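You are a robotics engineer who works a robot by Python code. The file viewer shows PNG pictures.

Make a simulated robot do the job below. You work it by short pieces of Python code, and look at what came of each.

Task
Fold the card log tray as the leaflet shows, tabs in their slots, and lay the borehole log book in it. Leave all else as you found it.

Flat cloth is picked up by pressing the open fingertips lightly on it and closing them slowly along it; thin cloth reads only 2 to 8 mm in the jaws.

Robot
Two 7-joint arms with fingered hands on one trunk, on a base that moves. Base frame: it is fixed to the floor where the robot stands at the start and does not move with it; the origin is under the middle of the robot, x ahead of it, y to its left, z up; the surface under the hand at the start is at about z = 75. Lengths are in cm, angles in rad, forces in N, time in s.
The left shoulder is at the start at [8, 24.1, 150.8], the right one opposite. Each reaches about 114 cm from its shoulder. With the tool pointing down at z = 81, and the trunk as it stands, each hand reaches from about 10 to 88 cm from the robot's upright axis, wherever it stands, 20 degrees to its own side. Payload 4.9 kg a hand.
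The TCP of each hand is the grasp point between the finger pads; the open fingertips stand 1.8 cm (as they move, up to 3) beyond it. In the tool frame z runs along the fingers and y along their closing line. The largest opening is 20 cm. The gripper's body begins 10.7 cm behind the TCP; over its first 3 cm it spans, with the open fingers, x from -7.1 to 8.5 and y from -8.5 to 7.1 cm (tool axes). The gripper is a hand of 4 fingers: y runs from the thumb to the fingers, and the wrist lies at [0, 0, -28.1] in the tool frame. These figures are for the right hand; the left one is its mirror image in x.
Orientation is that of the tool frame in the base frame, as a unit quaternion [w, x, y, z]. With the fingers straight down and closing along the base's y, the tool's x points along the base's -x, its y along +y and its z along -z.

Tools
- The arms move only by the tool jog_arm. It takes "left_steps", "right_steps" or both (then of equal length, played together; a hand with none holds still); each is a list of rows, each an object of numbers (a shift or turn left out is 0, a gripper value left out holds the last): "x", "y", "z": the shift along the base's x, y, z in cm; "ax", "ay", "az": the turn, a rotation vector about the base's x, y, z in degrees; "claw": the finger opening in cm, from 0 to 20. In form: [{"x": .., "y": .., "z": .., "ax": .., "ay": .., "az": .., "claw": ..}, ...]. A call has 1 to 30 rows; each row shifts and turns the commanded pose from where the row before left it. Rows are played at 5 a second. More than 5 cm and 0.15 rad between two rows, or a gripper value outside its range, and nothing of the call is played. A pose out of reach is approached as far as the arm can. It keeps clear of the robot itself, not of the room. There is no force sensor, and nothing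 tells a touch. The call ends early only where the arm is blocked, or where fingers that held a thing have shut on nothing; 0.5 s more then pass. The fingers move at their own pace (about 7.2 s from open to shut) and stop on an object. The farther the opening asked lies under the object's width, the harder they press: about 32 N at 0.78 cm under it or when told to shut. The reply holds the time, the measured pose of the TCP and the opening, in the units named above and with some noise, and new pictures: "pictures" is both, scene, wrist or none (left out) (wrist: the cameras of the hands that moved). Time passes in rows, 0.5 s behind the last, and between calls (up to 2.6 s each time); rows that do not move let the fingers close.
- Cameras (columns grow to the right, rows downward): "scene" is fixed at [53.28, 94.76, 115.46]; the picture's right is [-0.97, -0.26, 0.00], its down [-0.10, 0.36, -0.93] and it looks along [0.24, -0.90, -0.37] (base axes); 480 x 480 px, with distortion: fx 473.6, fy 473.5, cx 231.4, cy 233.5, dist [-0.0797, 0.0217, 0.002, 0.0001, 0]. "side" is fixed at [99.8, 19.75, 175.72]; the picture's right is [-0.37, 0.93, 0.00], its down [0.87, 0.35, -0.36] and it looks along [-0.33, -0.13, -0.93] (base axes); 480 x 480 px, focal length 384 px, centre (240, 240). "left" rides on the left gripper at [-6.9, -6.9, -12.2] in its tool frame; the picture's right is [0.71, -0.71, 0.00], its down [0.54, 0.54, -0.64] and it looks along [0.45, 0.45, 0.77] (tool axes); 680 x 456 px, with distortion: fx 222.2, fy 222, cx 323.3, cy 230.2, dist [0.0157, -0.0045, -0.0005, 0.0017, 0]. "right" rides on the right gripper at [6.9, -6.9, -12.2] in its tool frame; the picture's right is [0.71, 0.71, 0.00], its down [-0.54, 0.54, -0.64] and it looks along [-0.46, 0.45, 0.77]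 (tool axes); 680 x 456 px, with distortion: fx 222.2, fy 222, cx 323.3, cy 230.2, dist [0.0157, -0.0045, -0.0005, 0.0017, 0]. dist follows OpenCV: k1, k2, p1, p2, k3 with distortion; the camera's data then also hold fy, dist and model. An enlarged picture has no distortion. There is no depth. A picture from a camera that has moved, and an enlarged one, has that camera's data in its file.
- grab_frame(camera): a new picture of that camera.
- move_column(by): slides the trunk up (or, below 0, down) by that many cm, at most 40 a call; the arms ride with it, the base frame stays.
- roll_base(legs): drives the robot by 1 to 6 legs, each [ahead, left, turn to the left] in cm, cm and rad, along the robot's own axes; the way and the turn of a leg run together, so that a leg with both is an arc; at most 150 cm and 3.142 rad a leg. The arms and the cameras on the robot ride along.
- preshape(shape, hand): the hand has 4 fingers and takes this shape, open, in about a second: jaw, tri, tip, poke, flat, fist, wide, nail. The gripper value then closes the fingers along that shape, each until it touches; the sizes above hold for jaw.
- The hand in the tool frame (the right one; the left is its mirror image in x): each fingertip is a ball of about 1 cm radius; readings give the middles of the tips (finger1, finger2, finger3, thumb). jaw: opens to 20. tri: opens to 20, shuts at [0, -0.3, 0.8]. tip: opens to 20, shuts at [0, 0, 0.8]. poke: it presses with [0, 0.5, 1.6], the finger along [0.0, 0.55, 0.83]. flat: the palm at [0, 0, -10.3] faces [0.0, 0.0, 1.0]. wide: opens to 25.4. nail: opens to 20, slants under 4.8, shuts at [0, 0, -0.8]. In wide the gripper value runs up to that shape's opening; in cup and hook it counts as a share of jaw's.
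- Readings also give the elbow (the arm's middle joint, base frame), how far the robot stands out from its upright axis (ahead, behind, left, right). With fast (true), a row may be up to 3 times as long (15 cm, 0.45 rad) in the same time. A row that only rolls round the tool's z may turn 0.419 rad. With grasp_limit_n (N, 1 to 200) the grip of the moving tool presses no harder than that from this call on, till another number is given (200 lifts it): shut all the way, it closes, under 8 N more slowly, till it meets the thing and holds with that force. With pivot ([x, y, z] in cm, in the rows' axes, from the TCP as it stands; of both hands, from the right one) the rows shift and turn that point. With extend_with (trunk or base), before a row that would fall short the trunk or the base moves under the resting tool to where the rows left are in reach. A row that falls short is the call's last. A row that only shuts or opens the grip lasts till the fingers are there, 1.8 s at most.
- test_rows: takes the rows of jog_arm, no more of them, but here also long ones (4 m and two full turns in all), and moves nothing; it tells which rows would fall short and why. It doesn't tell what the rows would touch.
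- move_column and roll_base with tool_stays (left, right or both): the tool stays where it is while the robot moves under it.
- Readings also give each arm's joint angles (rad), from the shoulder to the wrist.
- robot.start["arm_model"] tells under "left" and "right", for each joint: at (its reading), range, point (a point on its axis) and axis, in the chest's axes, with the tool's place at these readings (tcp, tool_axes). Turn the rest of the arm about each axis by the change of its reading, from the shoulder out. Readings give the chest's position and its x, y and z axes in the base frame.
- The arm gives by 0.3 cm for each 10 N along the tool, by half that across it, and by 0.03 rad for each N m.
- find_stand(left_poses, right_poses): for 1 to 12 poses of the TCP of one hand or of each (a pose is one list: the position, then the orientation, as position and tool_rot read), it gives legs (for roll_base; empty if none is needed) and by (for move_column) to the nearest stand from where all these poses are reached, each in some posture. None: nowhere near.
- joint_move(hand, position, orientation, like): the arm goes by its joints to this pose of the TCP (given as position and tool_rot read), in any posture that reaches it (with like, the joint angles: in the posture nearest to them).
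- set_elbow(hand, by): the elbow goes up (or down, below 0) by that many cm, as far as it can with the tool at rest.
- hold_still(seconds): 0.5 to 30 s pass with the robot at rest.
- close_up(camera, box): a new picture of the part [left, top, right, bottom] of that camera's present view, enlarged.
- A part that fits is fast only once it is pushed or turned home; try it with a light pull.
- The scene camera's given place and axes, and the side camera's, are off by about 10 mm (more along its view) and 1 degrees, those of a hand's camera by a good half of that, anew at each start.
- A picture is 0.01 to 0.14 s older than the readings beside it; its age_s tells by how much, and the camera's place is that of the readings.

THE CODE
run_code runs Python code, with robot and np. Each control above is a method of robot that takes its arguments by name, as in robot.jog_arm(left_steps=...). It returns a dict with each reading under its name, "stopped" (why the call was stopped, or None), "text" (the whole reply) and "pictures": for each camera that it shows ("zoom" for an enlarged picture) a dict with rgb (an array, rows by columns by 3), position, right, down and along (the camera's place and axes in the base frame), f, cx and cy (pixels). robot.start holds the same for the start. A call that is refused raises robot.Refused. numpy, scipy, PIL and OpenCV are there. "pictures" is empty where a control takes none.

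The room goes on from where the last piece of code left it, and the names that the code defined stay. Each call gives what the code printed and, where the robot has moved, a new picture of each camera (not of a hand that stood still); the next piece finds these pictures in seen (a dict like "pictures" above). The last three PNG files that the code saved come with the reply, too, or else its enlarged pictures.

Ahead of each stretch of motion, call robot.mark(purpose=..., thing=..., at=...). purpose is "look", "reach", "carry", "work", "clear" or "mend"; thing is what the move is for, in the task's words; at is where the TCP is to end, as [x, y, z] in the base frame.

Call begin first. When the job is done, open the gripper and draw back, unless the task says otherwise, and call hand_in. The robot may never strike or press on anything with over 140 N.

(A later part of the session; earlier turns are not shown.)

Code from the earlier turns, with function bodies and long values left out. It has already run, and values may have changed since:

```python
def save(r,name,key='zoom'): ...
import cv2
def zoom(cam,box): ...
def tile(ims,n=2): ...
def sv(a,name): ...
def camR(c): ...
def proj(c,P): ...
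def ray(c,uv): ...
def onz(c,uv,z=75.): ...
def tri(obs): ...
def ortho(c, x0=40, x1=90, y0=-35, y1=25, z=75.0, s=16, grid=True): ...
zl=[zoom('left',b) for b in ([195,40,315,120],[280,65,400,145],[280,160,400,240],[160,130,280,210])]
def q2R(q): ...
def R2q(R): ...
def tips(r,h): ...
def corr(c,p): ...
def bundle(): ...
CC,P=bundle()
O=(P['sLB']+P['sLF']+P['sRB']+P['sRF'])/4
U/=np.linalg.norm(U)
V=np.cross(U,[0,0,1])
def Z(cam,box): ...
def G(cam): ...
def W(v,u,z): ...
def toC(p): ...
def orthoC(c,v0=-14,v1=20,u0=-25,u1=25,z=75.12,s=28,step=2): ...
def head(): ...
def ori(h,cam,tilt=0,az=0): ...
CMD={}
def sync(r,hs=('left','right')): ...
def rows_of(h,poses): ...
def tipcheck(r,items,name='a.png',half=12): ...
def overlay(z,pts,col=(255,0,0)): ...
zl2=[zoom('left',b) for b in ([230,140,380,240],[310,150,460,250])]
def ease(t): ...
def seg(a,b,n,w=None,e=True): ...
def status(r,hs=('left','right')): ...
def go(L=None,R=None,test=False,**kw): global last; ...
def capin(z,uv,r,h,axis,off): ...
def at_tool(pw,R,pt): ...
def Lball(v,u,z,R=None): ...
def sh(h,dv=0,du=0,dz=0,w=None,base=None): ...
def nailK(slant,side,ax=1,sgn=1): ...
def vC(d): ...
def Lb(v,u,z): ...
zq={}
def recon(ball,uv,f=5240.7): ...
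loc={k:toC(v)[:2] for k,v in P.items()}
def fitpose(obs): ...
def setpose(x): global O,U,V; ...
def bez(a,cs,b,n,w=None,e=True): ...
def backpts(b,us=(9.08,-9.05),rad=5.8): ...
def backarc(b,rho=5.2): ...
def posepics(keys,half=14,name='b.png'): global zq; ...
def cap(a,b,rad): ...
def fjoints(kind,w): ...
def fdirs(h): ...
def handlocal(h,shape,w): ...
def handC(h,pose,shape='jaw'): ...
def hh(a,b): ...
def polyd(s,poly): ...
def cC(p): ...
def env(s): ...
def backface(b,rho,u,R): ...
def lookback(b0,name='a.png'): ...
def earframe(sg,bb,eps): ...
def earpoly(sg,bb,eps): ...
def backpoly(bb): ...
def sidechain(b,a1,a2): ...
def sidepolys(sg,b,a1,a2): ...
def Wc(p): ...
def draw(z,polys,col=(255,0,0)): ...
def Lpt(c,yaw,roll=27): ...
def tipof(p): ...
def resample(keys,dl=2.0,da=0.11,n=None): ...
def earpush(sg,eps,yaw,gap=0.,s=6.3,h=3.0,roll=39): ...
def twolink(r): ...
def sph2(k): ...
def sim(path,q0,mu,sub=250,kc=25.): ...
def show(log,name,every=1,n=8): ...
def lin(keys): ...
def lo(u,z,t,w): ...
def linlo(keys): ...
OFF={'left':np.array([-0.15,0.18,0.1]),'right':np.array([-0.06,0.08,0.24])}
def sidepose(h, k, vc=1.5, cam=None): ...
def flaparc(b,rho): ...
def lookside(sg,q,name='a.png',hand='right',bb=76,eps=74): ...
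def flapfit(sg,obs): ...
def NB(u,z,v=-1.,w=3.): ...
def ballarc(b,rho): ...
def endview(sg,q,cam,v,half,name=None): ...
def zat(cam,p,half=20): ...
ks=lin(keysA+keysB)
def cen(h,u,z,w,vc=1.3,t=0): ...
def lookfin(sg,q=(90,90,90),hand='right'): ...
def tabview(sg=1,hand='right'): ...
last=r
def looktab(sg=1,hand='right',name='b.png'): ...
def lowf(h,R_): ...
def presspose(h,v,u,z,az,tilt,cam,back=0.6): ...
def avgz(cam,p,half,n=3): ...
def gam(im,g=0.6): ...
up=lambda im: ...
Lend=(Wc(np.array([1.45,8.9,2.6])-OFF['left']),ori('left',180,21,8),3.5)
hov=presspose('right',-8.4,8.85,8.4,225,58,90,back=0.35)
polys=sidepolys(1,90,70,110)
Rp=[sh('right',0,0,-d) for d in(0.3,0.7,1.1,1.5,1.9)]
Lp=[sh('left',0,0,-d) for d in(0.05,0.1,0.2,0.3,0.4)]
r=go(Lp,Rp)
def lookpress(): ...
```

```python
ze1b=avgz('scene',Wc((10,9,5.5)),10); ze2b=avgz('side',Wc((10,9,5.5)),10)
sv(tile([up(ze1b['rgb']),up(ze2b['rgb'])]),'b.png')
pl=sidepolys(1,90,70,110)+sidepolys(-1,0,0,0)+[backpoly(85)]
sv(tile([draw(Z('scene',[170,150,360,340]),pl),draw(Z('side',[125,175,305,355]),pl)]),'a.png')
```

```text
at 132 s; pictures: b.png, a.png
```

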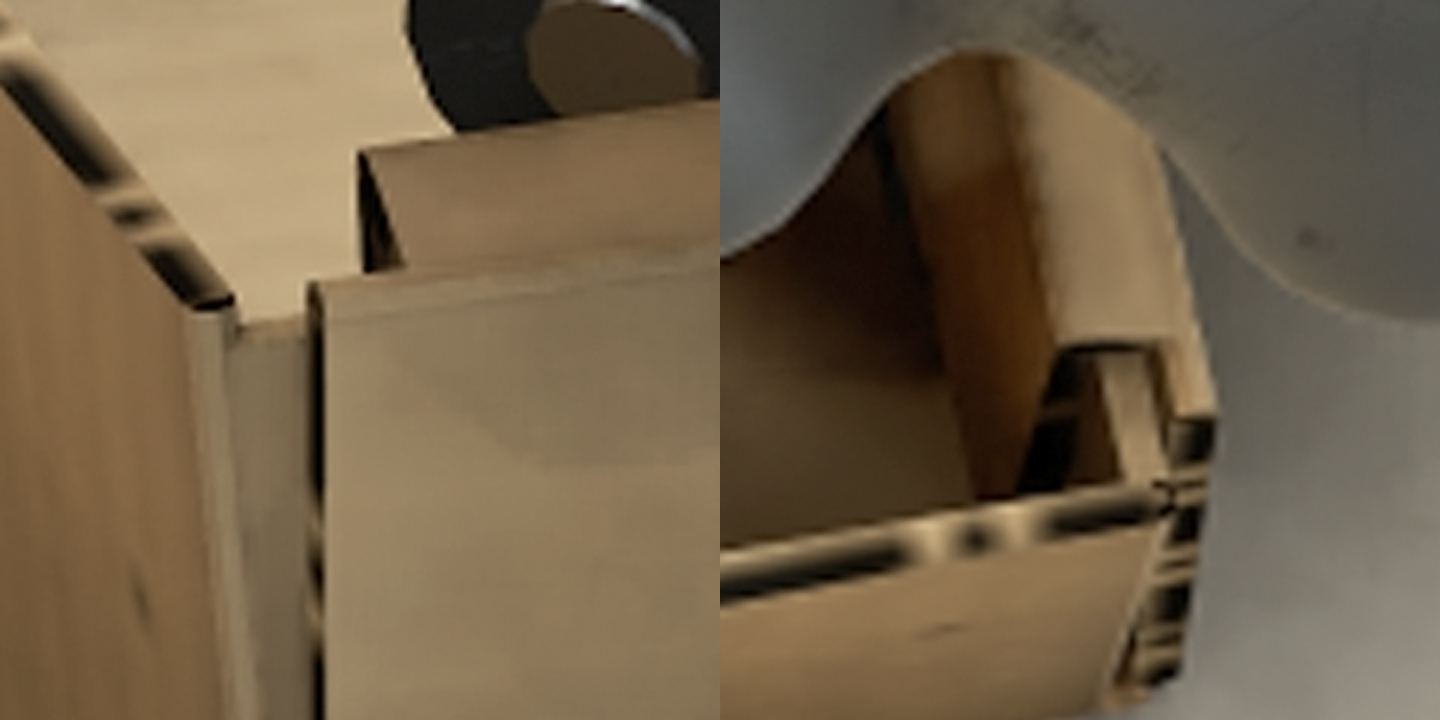

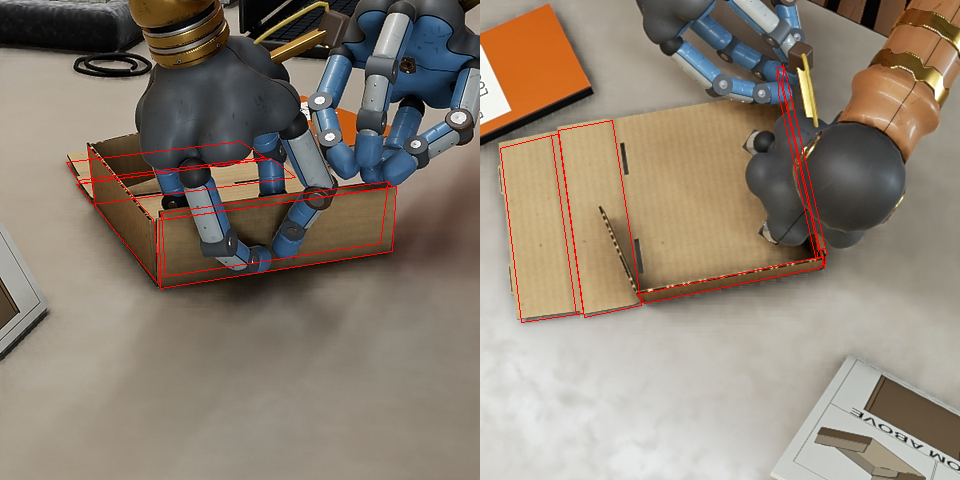

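```python
robot.mark(purpose="clear",thing="left top fold of the card log tray",at=sh('right',0,0,2.2)[0].tolist())
r=go([sh('left',0,-0.1,0.1),sh('left',0,-0.2,0.2)],[sh('right',0,0,d) for d in(0.7,1.5,2.2)])
cur=(O.copy(),U.copy(),V.copy())
O=(P['sLB']+P['sLF']+P['sRB']+P['sRF'])/4; U=(P['LF']+P['LB']-P['RF']-P['RB']);U/=np.linalg.norm(U); V=np.cross(U,[0,0,1])
def enh(im):
    g=im.astype(float).mean(2); g=g-cv2.GaussianBlur(g,(0,0),25); return np.repeat(np.clip(128+g*9,0,255).astype(np.uint8)[...,None],3,2)
ims=[]
for z,(v0,v1,u0,u1) in((zl[1],(-11,-6.5,8,11)),(zl[2],(-11,-6.5,14,17)),(zl[2],(-11,-6.5,19.5,22.5)),(zl2[0],(6.5,11,8,11)),(zl[3],(6.5,11,14,17)),(zl[3],(6,10.5,19.5,22.5))):
    zz=corr(z,CC['left']); zz['rgb']=enh(zz['rgb']); ims.append(orthoC(zz,v0,v1,u0,u1,s=110,step=1))
sv(tile(ims,3),'a.png')
O,U,V=cur
```

```text
t 132.7 stopped: None
left card [ 1.42  8.82 77.74] err vuz [-0.23  0.19  0.29] rot err [ 0.15  0.25 -0.15] w 3.05
   tips tool [[-1.68, -0.03, 0.35], [-0.09, 1.69, 0.41], [1.57, -0.18, 0.29], [0.02, -1.7, 0.39]] 
   tips card [[0.17, 7.65, 3.05], [2.34, 7.54, 2.16], [2.23, 10.04, 2.21], [0.16, 10.03, 2.9]] 
   q [-0.319, 0.199, 0.162, 1.384, 0.253, -1.813, -0.014] elbow [32.88, 20.85, 108.1]
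right card [-7.88  9.21 85.6 ] err vuz [0.07 0.   0.4 ] rot err [ 0.08 -0.09  0.14] w 1.53
   tips tool [[1.68, -0.03, 0.84], [0.03, 1.76, 0.82], [-2.8, 0.12, 1.34], [0.03, -1.66, 0.76]] 
   tips card [[-6.77, 10.36, 11.73], [-6.13, 8.47, 10.34], [-8.03, 8.88, 7.66], [-8.59, 10.85, 10.37]] 
   q [0.072, -0.284, -0.131, 1.799, 0.97, -1.318, 0.093] elbow [12.32, -23.0, 106.89]
at 133 s; pictures: scene, right, side, a.png
```

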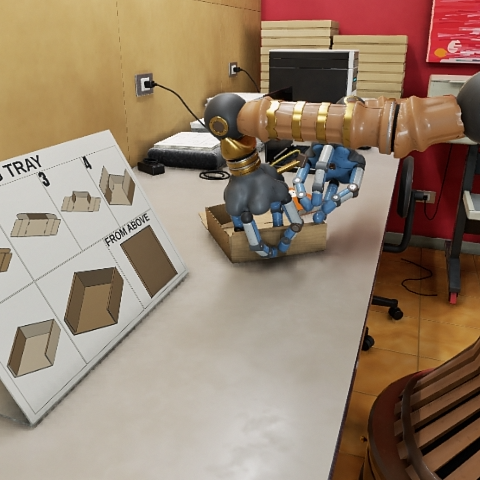

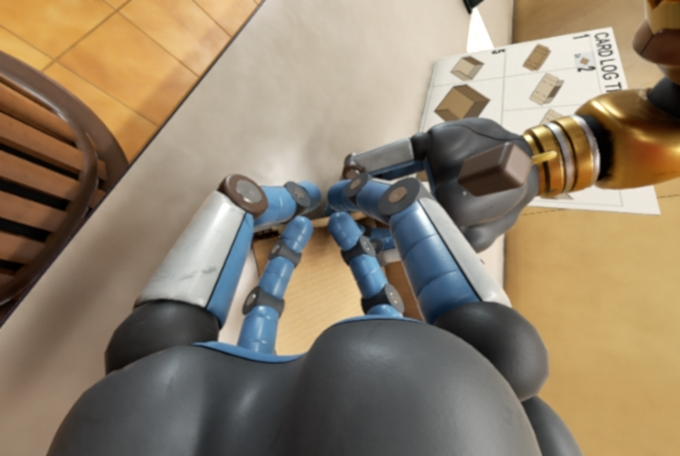

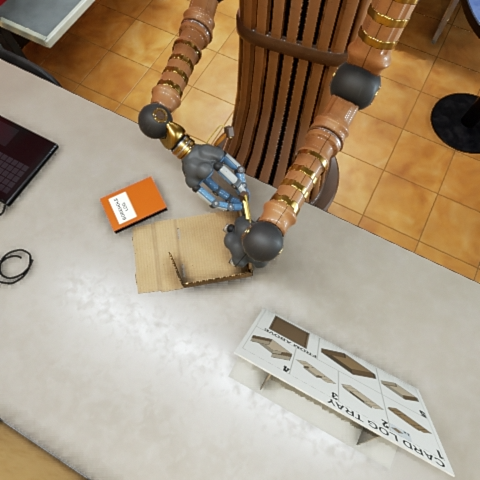

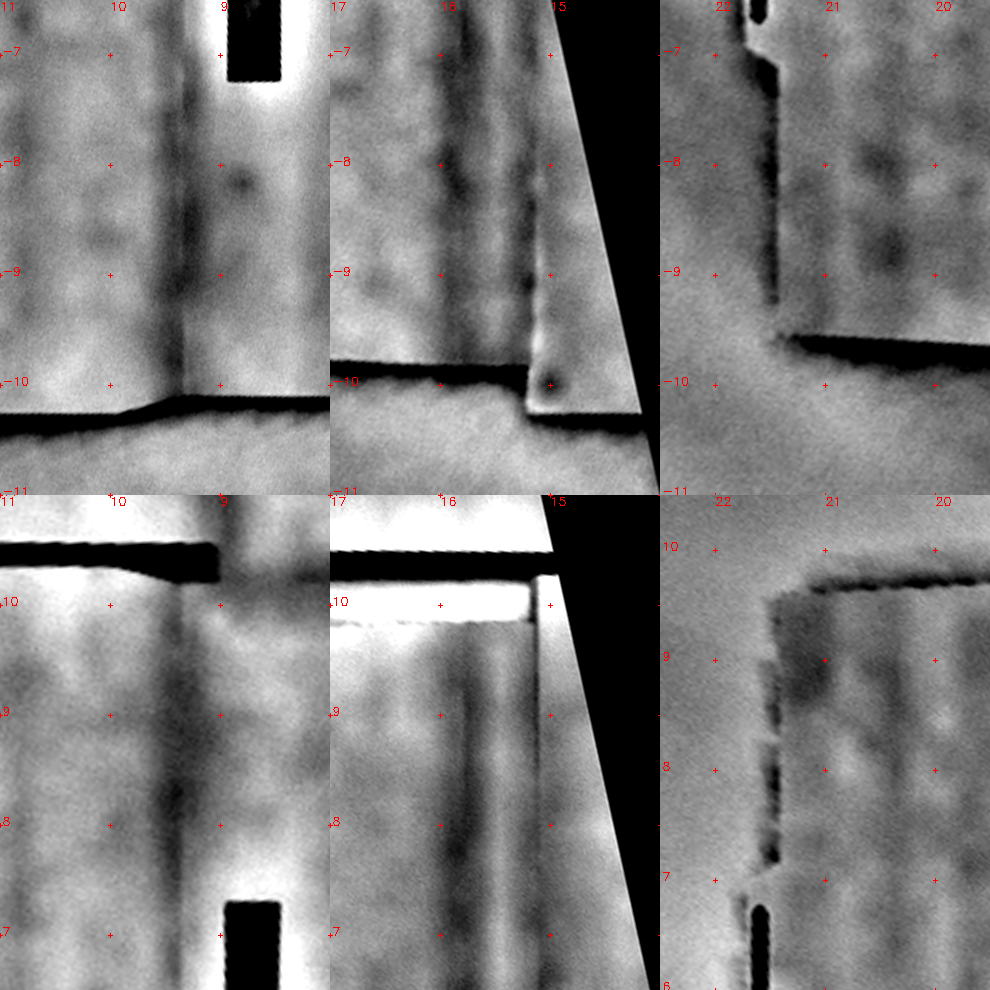

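```python
Rp=[sh('right',0,u_,-d) for u_,d in((.1,0.8),(.2,1.6),(.25,2.3),(.25,2.8),(.2,3.2),(.15,3.5),(.1,3.7),(.1,3.7),(.1,3.7),(.1,3.7),(.1,3.7),(.1,3.7))]
Lp=[sh('left',0,0,-d) for d in(0,0.05,0.1,0.2,0.3,0.35)]
robot.mark(purpose="work",thing="left tabs of the card log tray",at=Rp[-1][0].tolist())
r=go(Lp,Rp)
lookpress()
ze1b=avgz('scene',Wc((10,9,5.5)),10); ze2b=avgz('side',Wc((10,9,5.5)),10)
sv(tile([up(ze1b['rgb']),up(ze2b['rgb'])]),'b.png')
```

```text
t 135.4 stopped: None
left card [ 1.56  8.97 77.47] err vuz [-0.09  0.34  0.37] rot err [-0.05  0.1  -0.19] w 3.1
   tips tool [[-1.68, -0.03, 0.35], [-0.07, 1.71, 0.54], [1.47, -0.08, 0.32], [-0.02, -1.92, 0.42]] 
   tips card [[0.31, 7.81, 2.78], [2.45, 7.68, 1.76], [2.35, 10.04, 1.92], [0.12, 10.31, 2.65]] 
   q [-0.316, 0.204, 0.164, 1.368, 0.253, -1.808, -0.023] elbow [32.97, 20.77, 107.84]
right card [-8.07  9.18 82.62] err vuz [-0.12 -0.13  1.12] rot err [ 0.3  -0.37  0.1 ] w 1.49
   tips tool [[1.68, -0.03, 0.84], [-0.05, 1.79, 0.92], [-0.48, -0.09, 0.16], [0.03, -1.66, 0.76]] 
   tips card [[-6.97, 10.33, 8.76], [-6.26, 8.45, 7.25], [-8.21, 9.16, 7.28], [-8.77, 10.82, 7.39]] 
   q [0.073, -0.271, -0.127, 1.712, 0.997, -1.279, 0.024] elbow [12.93, -23.01, 106.77]
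at 135 s; pictures: scene, right, side, a.png, b.png
```

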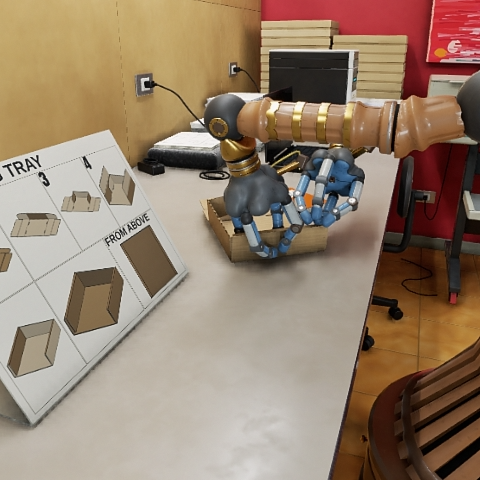

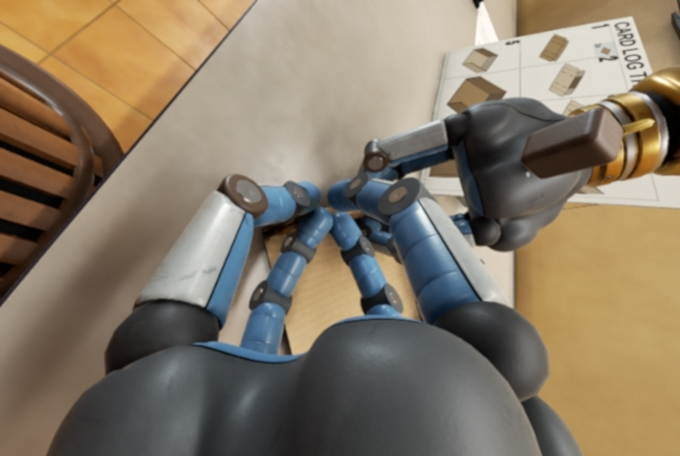

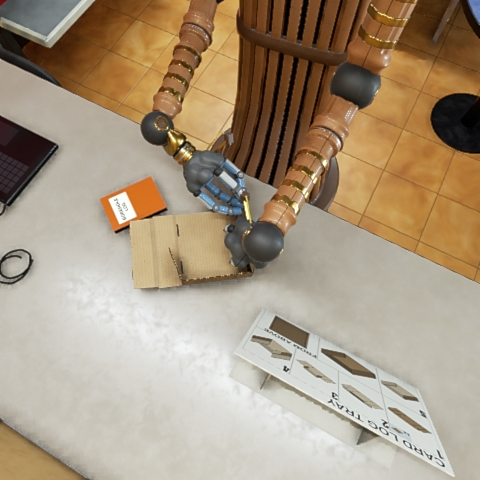

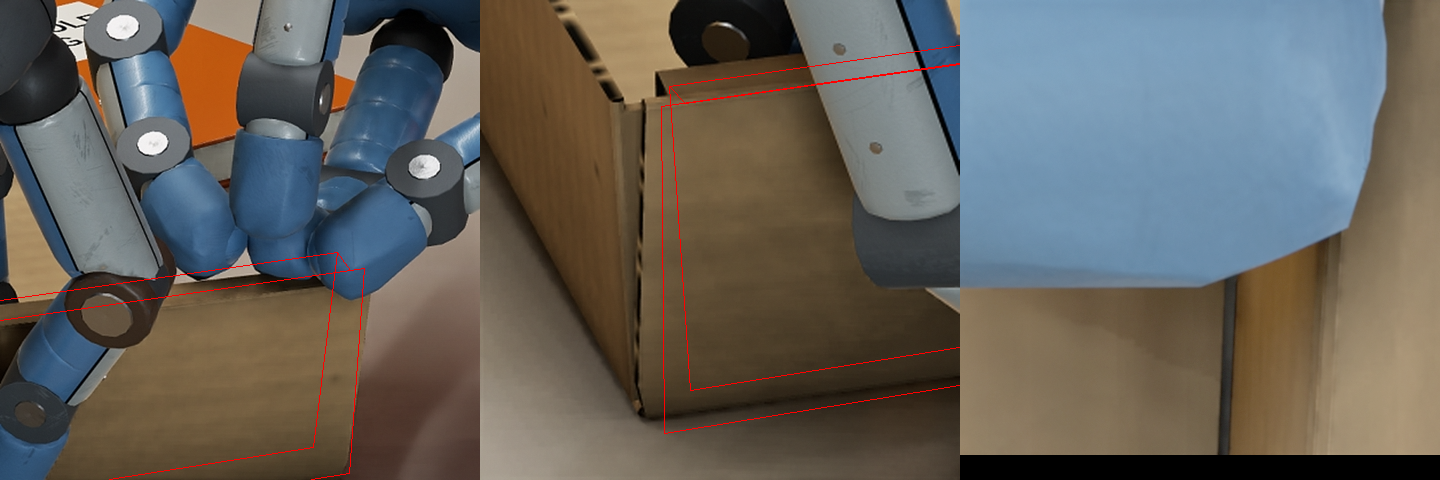

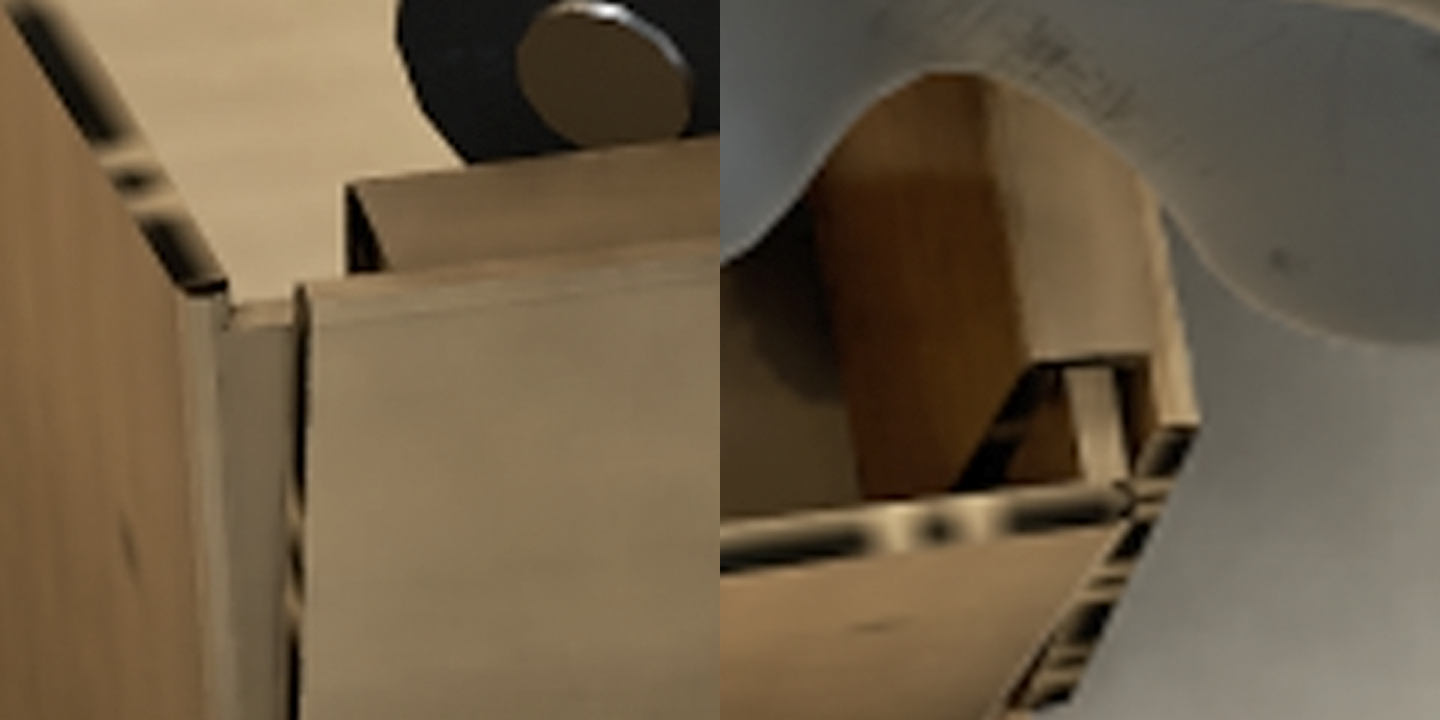

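```python
Rp=[sh('right',0,u_,d) for u_,d in((-.1,0.3),(-.3,0.7),(-.5,1.2),(-.7,1.8),(-.9,2.6),(-1.2,3.4),(-1.8,4.0),(-2.5,4.2))]
Lp=[sh('left',0,-u_,d) for u_,d in((0.05,0),(.12,0),(.2,.05),(.3,.1),(.35,.12))]
robot.mark(purpose="clear",thing="left top fold of the card log tray",at=Rp[-1][0].tolist())
r=go(Lp,Rp)
ze1b=avgz('scene',Wc((10,9,5.5)),10); ze2b=avgz('side',Wc((10,9,5.5)),10)
sv(tile([up(ze1b['rgb']),up(ze2b['rgb'])]),'b.png')
sv(tile([draw(Z('scene',[170,150,360,340]),pl),draw(Z('side',[125,175,305,355]),pl)]),'a.png')
```

```text
t 137.6 stopped: None
left card [ 1.44  8.4  77.42] err vuz [-0.21  0.12  0.2 ] rot err [-0.03  0.11 -0.1 ] w 3.06
   tips tool [[-1.7, 0.19, 0.46], [-0.16, 1.73, 0.52], [1.47, -0.08, 0.32], [0.04, -1.61, 0.27]] 
   tips card [[0.29, 7.06, 2.59], [2.31, 7.03, 1.75], [2.24, 9.47, 1.87], [0.3, 9.57, 2.66]] 
   q [-0.321, 0.206, 0.161, 1.372, 0.255, -1.805, -0.012] elbow [33.33, 20.54, 107.91]
right card [-8.07  6.86 85.95] err vuz [-0.13  0.06  0.25] rot err [-0.11 -0.11  0.21] w 1.54
   tips tool [[1.68, -0.03, 0.84], [-0.05, 1.79, 0.92], [-1.78, 0.0, 0.93], [0.02, -1.82, 0.88]] 
   tips card [[-6.97, 8.02, 12.08], [-6.27, 6.13, 10.57], [-8.18, 6.75, 9.1], [-8.83, 8.68, 10.65]] 
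   q [0.082, -0.258, -0.096, 1.792, 0.983, -1.363, 0.084] elbow [13.16, -22.88, 106.57]
at 138 s; pictures: scene, right, left, side, b.png, a.png
```

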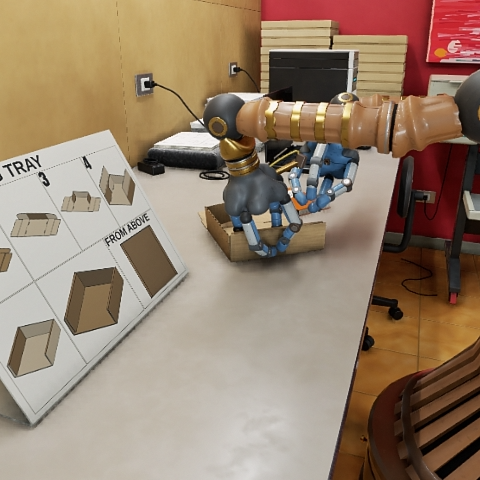

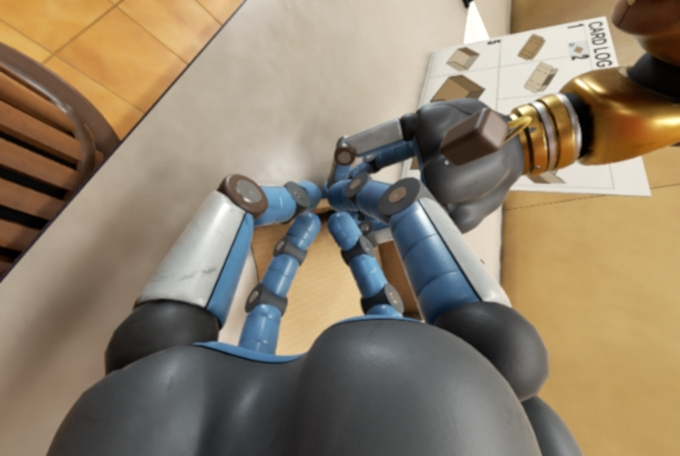

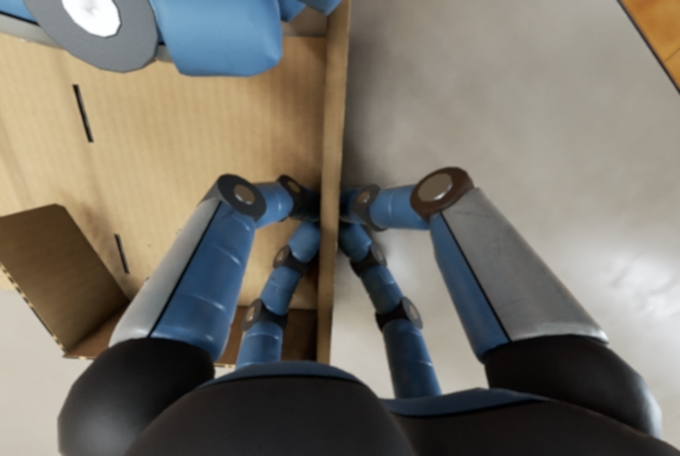

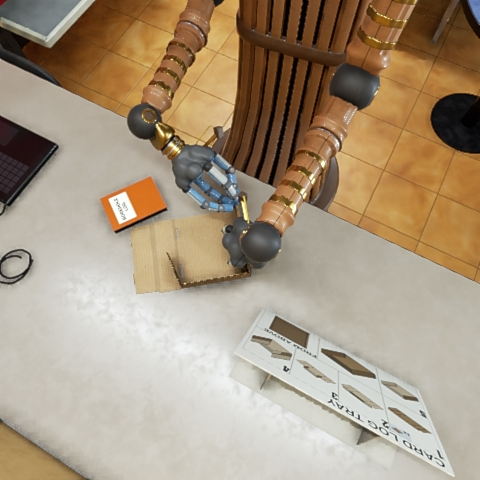

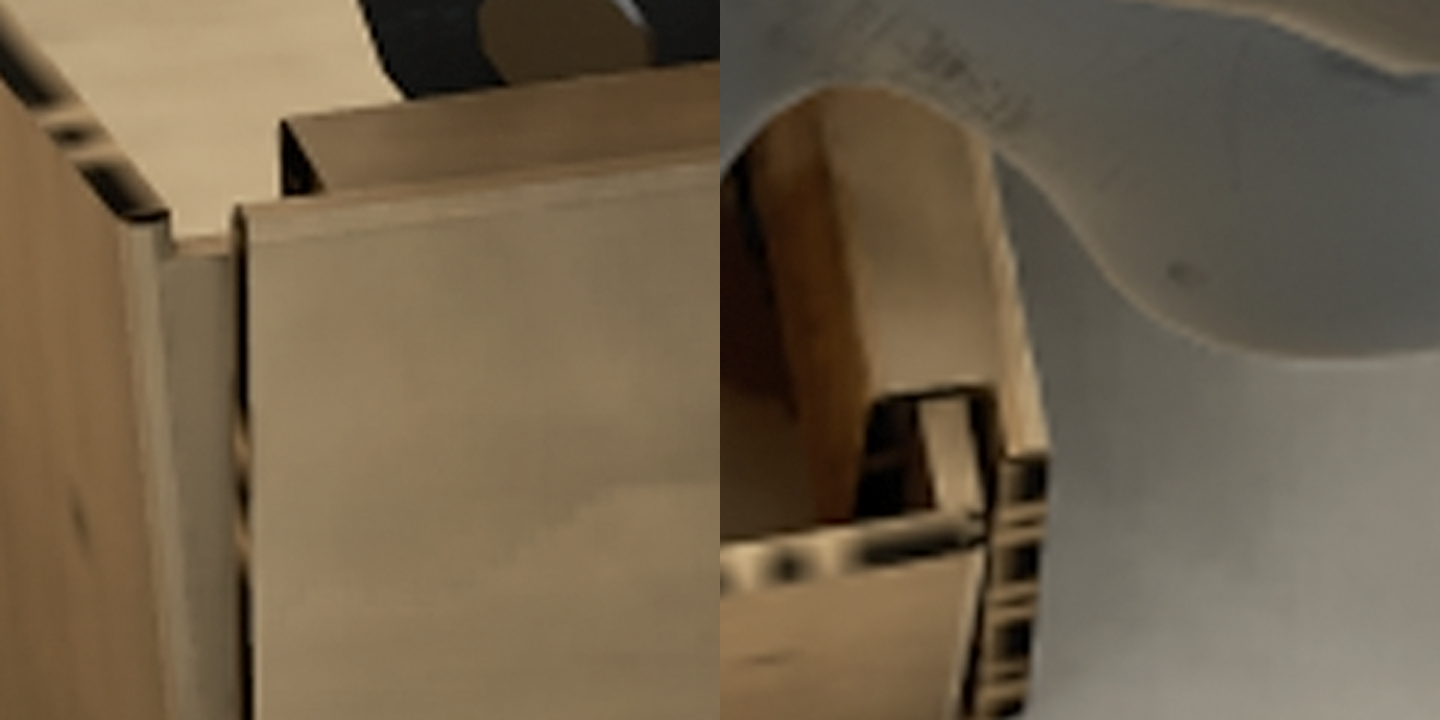

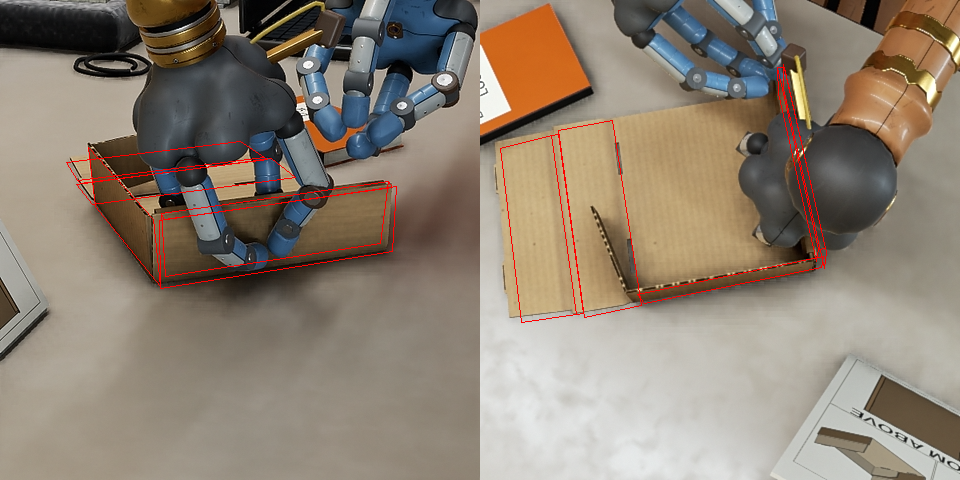

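```python
robot.mark(purpose="clear",thing="left side wall of the card log tray",at=sh('left',0,0,1.3)[0].tolist())
r=go([sh('left',0,0,0.15,w=5),sh('left',-0.1,0,0.4,w=5),sh('left',-0.2,0,0.8,w=5),sh('left',-0.3,0,1.2,w=5),sh('left',-0.4,0,1.5,w=5)])
ze1b=avgz('scene',Wc((10,8.5,5.5)),10); ze2b=avgz('side',Wc((10,8.5,5.5)),10)
sv(tile([up(ze1b['rgb']),up(ze2b['rgb'])]),'b.png')
sv(tile([draw(Z('scene',[170,150,360,340]),pl),draw(Z('side',[125,175,305,355]),pl)]),'a.png')
posepics((('side','RF'),('side','RB'),('side','sRF')),name='c.png')
```

```text
t 139.0 stopped: None
left card [ 1.07  8.37 78.77] err vuz [-0.18  0.09  0.05] rot err [0.08 0.2  0.03] w 4.89
   tips tool [[-3.38, 0.04, 0.88], [-0.02, 3.36, 0.77], [3.42, -0.09, 0.8], [-0.01, -3.46, 0.82]] 
   tips card [[-1.43, 5.93, 4.05], [3.02, 5.93, 2.47], [2.96, 10.8, 2.22], [-1.54, 10.79, 3.92]] 
   q [-0.328, 0.197, 0.157, 1.414, 0.26, -1.838, 0.007] elbow [33.03, 20.61, 107.79]
side RF [[246.69 244.64]]
side RB [[242.58 251.55]]
side sRF [[245.22 242.19]]
at 139 s; pictures: scene, left, side, b.png, a.png, c.png
```

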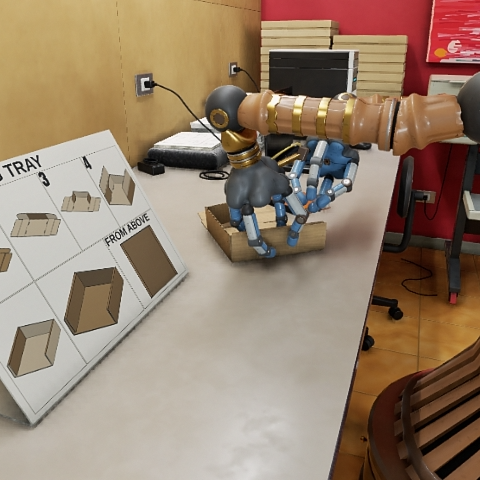

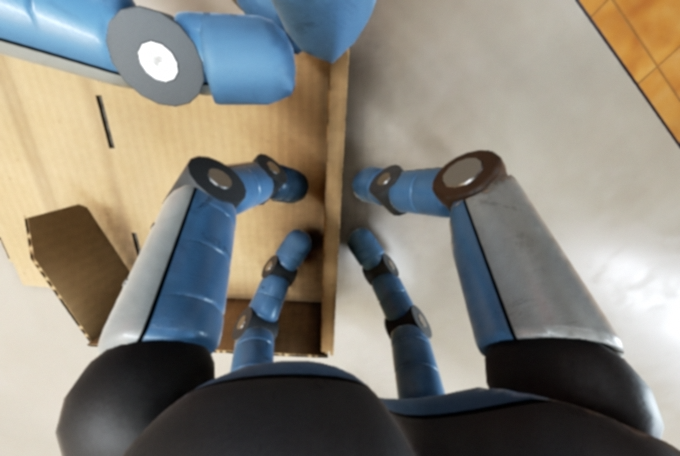

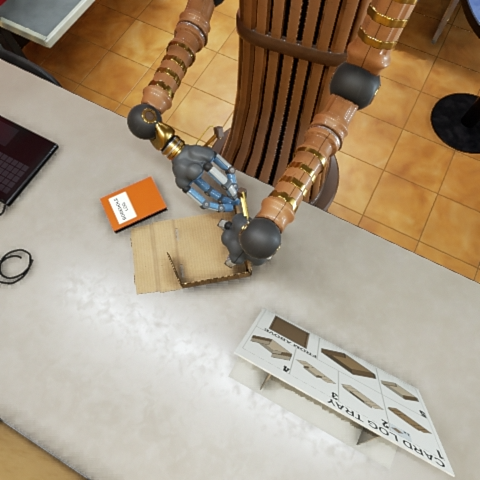

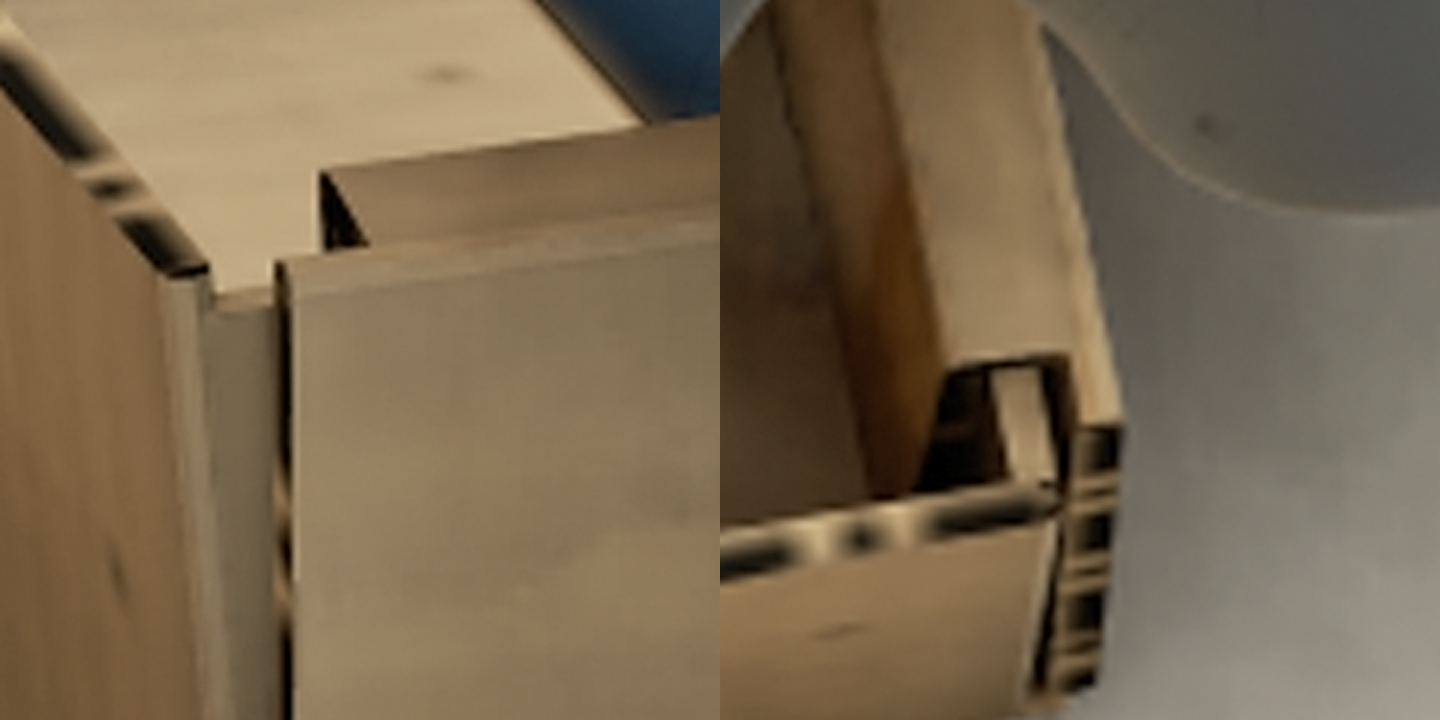

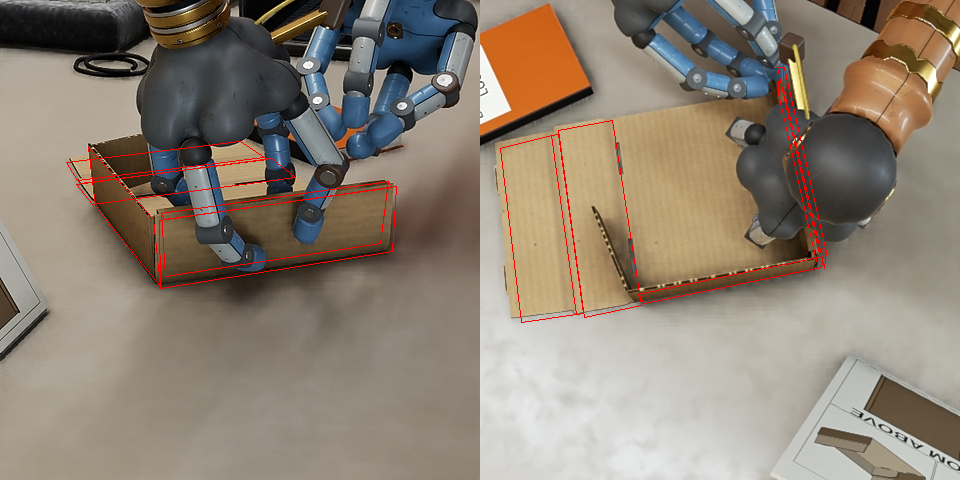

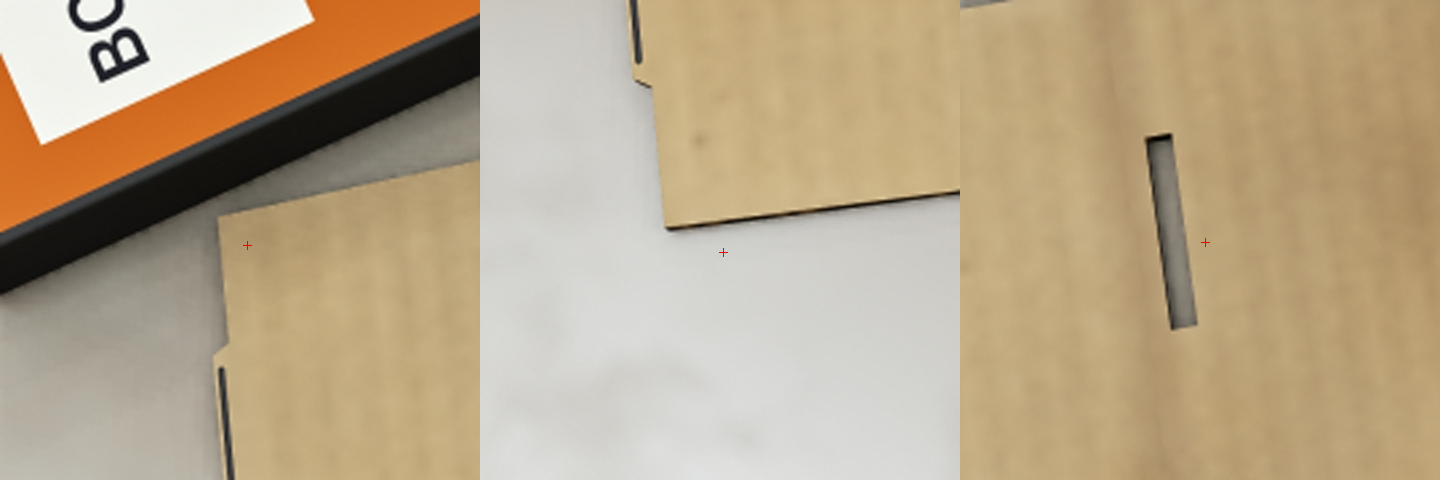

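```python
obs={('side','RF'):(219,216),('side','RB'):(186,227),('side','sRF'):(211.5,231.5)}
x=fitpose([(zq[k],loc[k[1]],uv) for k,uv in obs.items()]); setpose(x)
def sidechain(b,a1,a2):
    p=[np.array([9.35,0.16])]
    for L,a in((5.82,b),(0.63,b+a1),(5.62,b+a1+a2)): p.append(p[-1]+L*np.array([np.cos(np.radians(a)),np.sin(np.radians(a))]))
    return p
CAMR=180; OFF['right']=np.array([-0.08,0.06,0.22]); OFF['left']=np.array([-0.2,0.14,0.12])
status(last); print([cC(P[k]) for k in('kC','kD')])
def Lhold(z,w=7.,tl=12,vc=1.2): return (Wc(np.array([vc,10.5-0.7071*(w/2+1),z])-OFF['left']),ori('left',180,tl,-10),w)
def act(h,p): return (p[0]+V*OFF[h][0]+U*OFF[h][1]+[0,0,OFF[h][2]],p[1],p[2])
Lh=handC('left',act('left',Lhold(3.0)))
print([round(float((Lh[Lh[:,4]==i][:,2]-Lh[Lh[:,4]==i][:,3]).min()),2) for i in range(4)],polyd(Lh,backpoly(85)).min(),[polyd(Lh,q).min() for q in sidepolys(1,90,90,90)],env(Lh))
for vc in(-1,-2,-3,-4):
    Hs=[handC('right',act('right',sidepose('right',k,vc))) for k in ks]
    print(vc,min(hh(H,Lh) for H in Hs),min(env(H)['book'] for H in Hs))
RNr=ori('right',190,41,235); il=lowf('right',RNr); d=fdirs('right')[il]; print(il,d)
ax=int(np.argmax(np.abs(d))); print([vC(RNr@nailK(38,s,ax,d[ax])) for s in(1,-1)])
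def NR(u,z,v=0.5,w=1.5): return (at_tool(Wc(np.array([v,-u,z])-OFF['right']),RNr,d*(w/2+0.96)+[0,0,0.8]),RNr,w)
print(env(handC('right',act('right',NR(22.8,1.05)))))
keys=[tuple(CMD['right']),(Wc((-8,-4,11.5)),ori('right',128,50,229),1.5),(Wc((-3,-19,9)),ori('right',178,42,234),1.5),NR(23.1,2.6)]
Rp=resample(keys,dl=2.4,da=0.1); print(len(Rp))
for p in Rp[::2]:
    H=handC('right',p); print(cC(p[0]),hh(H,Lh),hh(H,handC('left',CMD['left'])),round(min(polyd(H,q).min() for q in sidepolys(1,90,90,90)+[earpoly(-1,85,76)]),2),env(H))
go([Lhold(3.0)],Rp+[sidepose('right',ks[i],-2.5) for i in(0,7,12,17,23,33)],test=True)
```

```text
shift [-0.12 -0.66] turn -1.340048947547994 res [-0.44  1.48 -0.47 -1.12  0.94 -0.24]
left card [ 0.98  9.06 78.77] err vuz [-0.18  0.09  0.05] rot err [0.08 0.2  0.03] w 4.89
   tips tool [[-3.38, 0.04, 0.88], [-0.02, 3.36, 0.77], [3.42, -0.09, 0.8], [-0.01, -3.46, 0.82]] 
   tips card [[-1.46, 6.56, 4.05], [2.99, 6.67, 2.47], [2.81, 11.53, 2.22], [-1.69, 11.42, 3.92]] 
   q [-0.328, 0.197, 0.157, 1.414, 0.26, -1.838, 0.007] elbow [33.03, 20.61, 107.79]
right card [-8.12  7.35 85.93] err vuz [-0.12  0.06  0.23] rot err [-0.11 -0.11  0.21] w 1.54
   tips tool [[1.68, -0.03, 0.84], [-0.05, 1.79, 0.92], [-1.79, 0.03, 0.84], [0.04, -1.72, 0.81]] 
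   tips card [[-7.04, 8.53, 12.06], [-6.3, 6.66, 10.55], [-8.26, 7.15, 9.12], [-8.88, 9.04, 10.68]] 
   q [0.082, -0.26, -0.096, 1.792, 0.983, -1.363, 0.082] elbow [13.31, -23.03, 106.72]
[array([-13.61, -10.51,   1.76]), array([ -8.87, -25.75,   1.76])]
[1.55, 0.19, 0.4, 1.83] 1.5355788141909525 [np.float64(0.024925601714832823), np.float64(0.869139778497341), np.float64(0.6549256017148345)] {'leaf': 12.0, 'book': 15.8, 'table': 0.19}
-1 (-0.37, 4, 4) 1.2
-2 (-0.08, 4, 4) 0.2
-3 (0.39, 4, 4) -0.5
-4 (0.99, 4, 4) -1.1
3 [ 0. -1.  0.]
[array([ 0.93,  0.11, -1.01]), array([-0.21,  0.92, -1.01])]
{'leaf': 34.5, 'book': 4.2, 'table': 0.02}
20
[-8.11  6.36 10.98] (-1.26, 0, 5) (2.28, 1, 0) 2.6 {'leaf': 26.9, 'book': 11.0, 'table': 7.12}
[-8.33  3.89 11.24] (0.1, 0, 5) (2.43, 1, 0) 4.22 {'leaf': 27.6, 'book': 9.7, 'table': 7.65}
[-8.38  0.76 11.43] (1.66, 1, 0) (3.32, 1, 0) 6.76 {'leaf': 28.6, 'book': 8.0, 'table': 8.3}
[-8.15 -2.81 11.5 ] (3.36, 1, 0) (5.34, 0, 0) 9.91 {'leaf': 29.6, 'book': 7.8, 'table': 8.68}
[-7.59 -6.71 11.42] (5.61, 0, 0) (8.07, 0, 0) 8.97 {'leaf': 30.8, 'book': 8.4, 'table': 8.68}
[ -6.72 -11.    11.  ] (8.97, 0, 0) (11.63, 0, 0) 6.97 {'leaf': 32.3, 'book': 7.3, 'table': 8.22}
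[ -5.43 -15.03  10.27] (12.54, 0, 0) (15.25, 0, 0) 6.68 {'leaf': 33.6, 'book': 6.4, 'table': 7.43}
[ -3.68 -18.19   9.34] (15.59, 0, 0) (18.29, 0, 0) 6.84 {'leaf': 34.5, 'book': 5.6, 'table': 6.5}
[ -1.64 -20.37   7.74] (17.92, 0, 0) (20.63, 0, 0) 6.98 {'leaf': 34.6, 'book': 4.5, 'table': 4.93}
[  0.25 -21.99   5.14] (19.16, 1, 4) (22.35, 1, 4) 7.83 {'leaf': 34.7, 'book': 4.5, 'table': 2.36}
right hand would fall short: row 22, 23 (row 22: the arm is stretched; short by 2.3 cm and 0.244 rad; another posture of the arm reaches the last pose; with extend_with the robot looks for a place from which the rows are in reach)
left
at 139 s; pictures: scene, side
```

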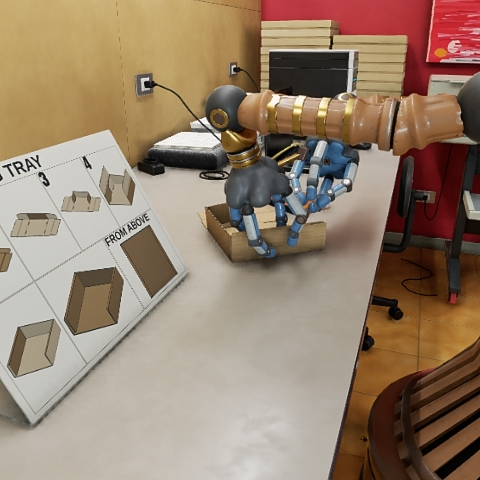

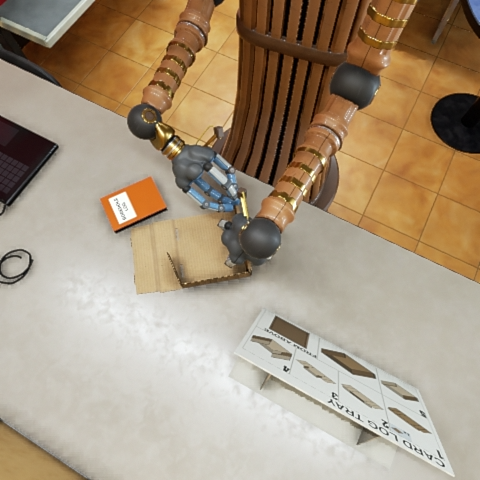

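```python
import inspect
from PIL import Image
a=robot.grab_frame(camera='scene')['pictures']['scene']['rgb']; b=robot.grab_frame(camera='side')['pictures']['side']['rgb']
Image.fromarray(np.hstack([a,b])).resize((1600,800)).save('now.png')
a=robot.grab_frame(camera='left')['pictures']['left']['rgb']; b=robot.grab_frame(camera='right')['pictures']['right']['rgb']
Image.fromarray(np.hstack([a,b])).save('now2.png')
print(OFF, d)
```

```text
{'left': array([-0.2 ,  0.14,  0.12]), 'right': array([-0.08,  0.06,  0.22])} [ 0. -1.  0.]
at 139 s; pictures: now.png, now2.png
```

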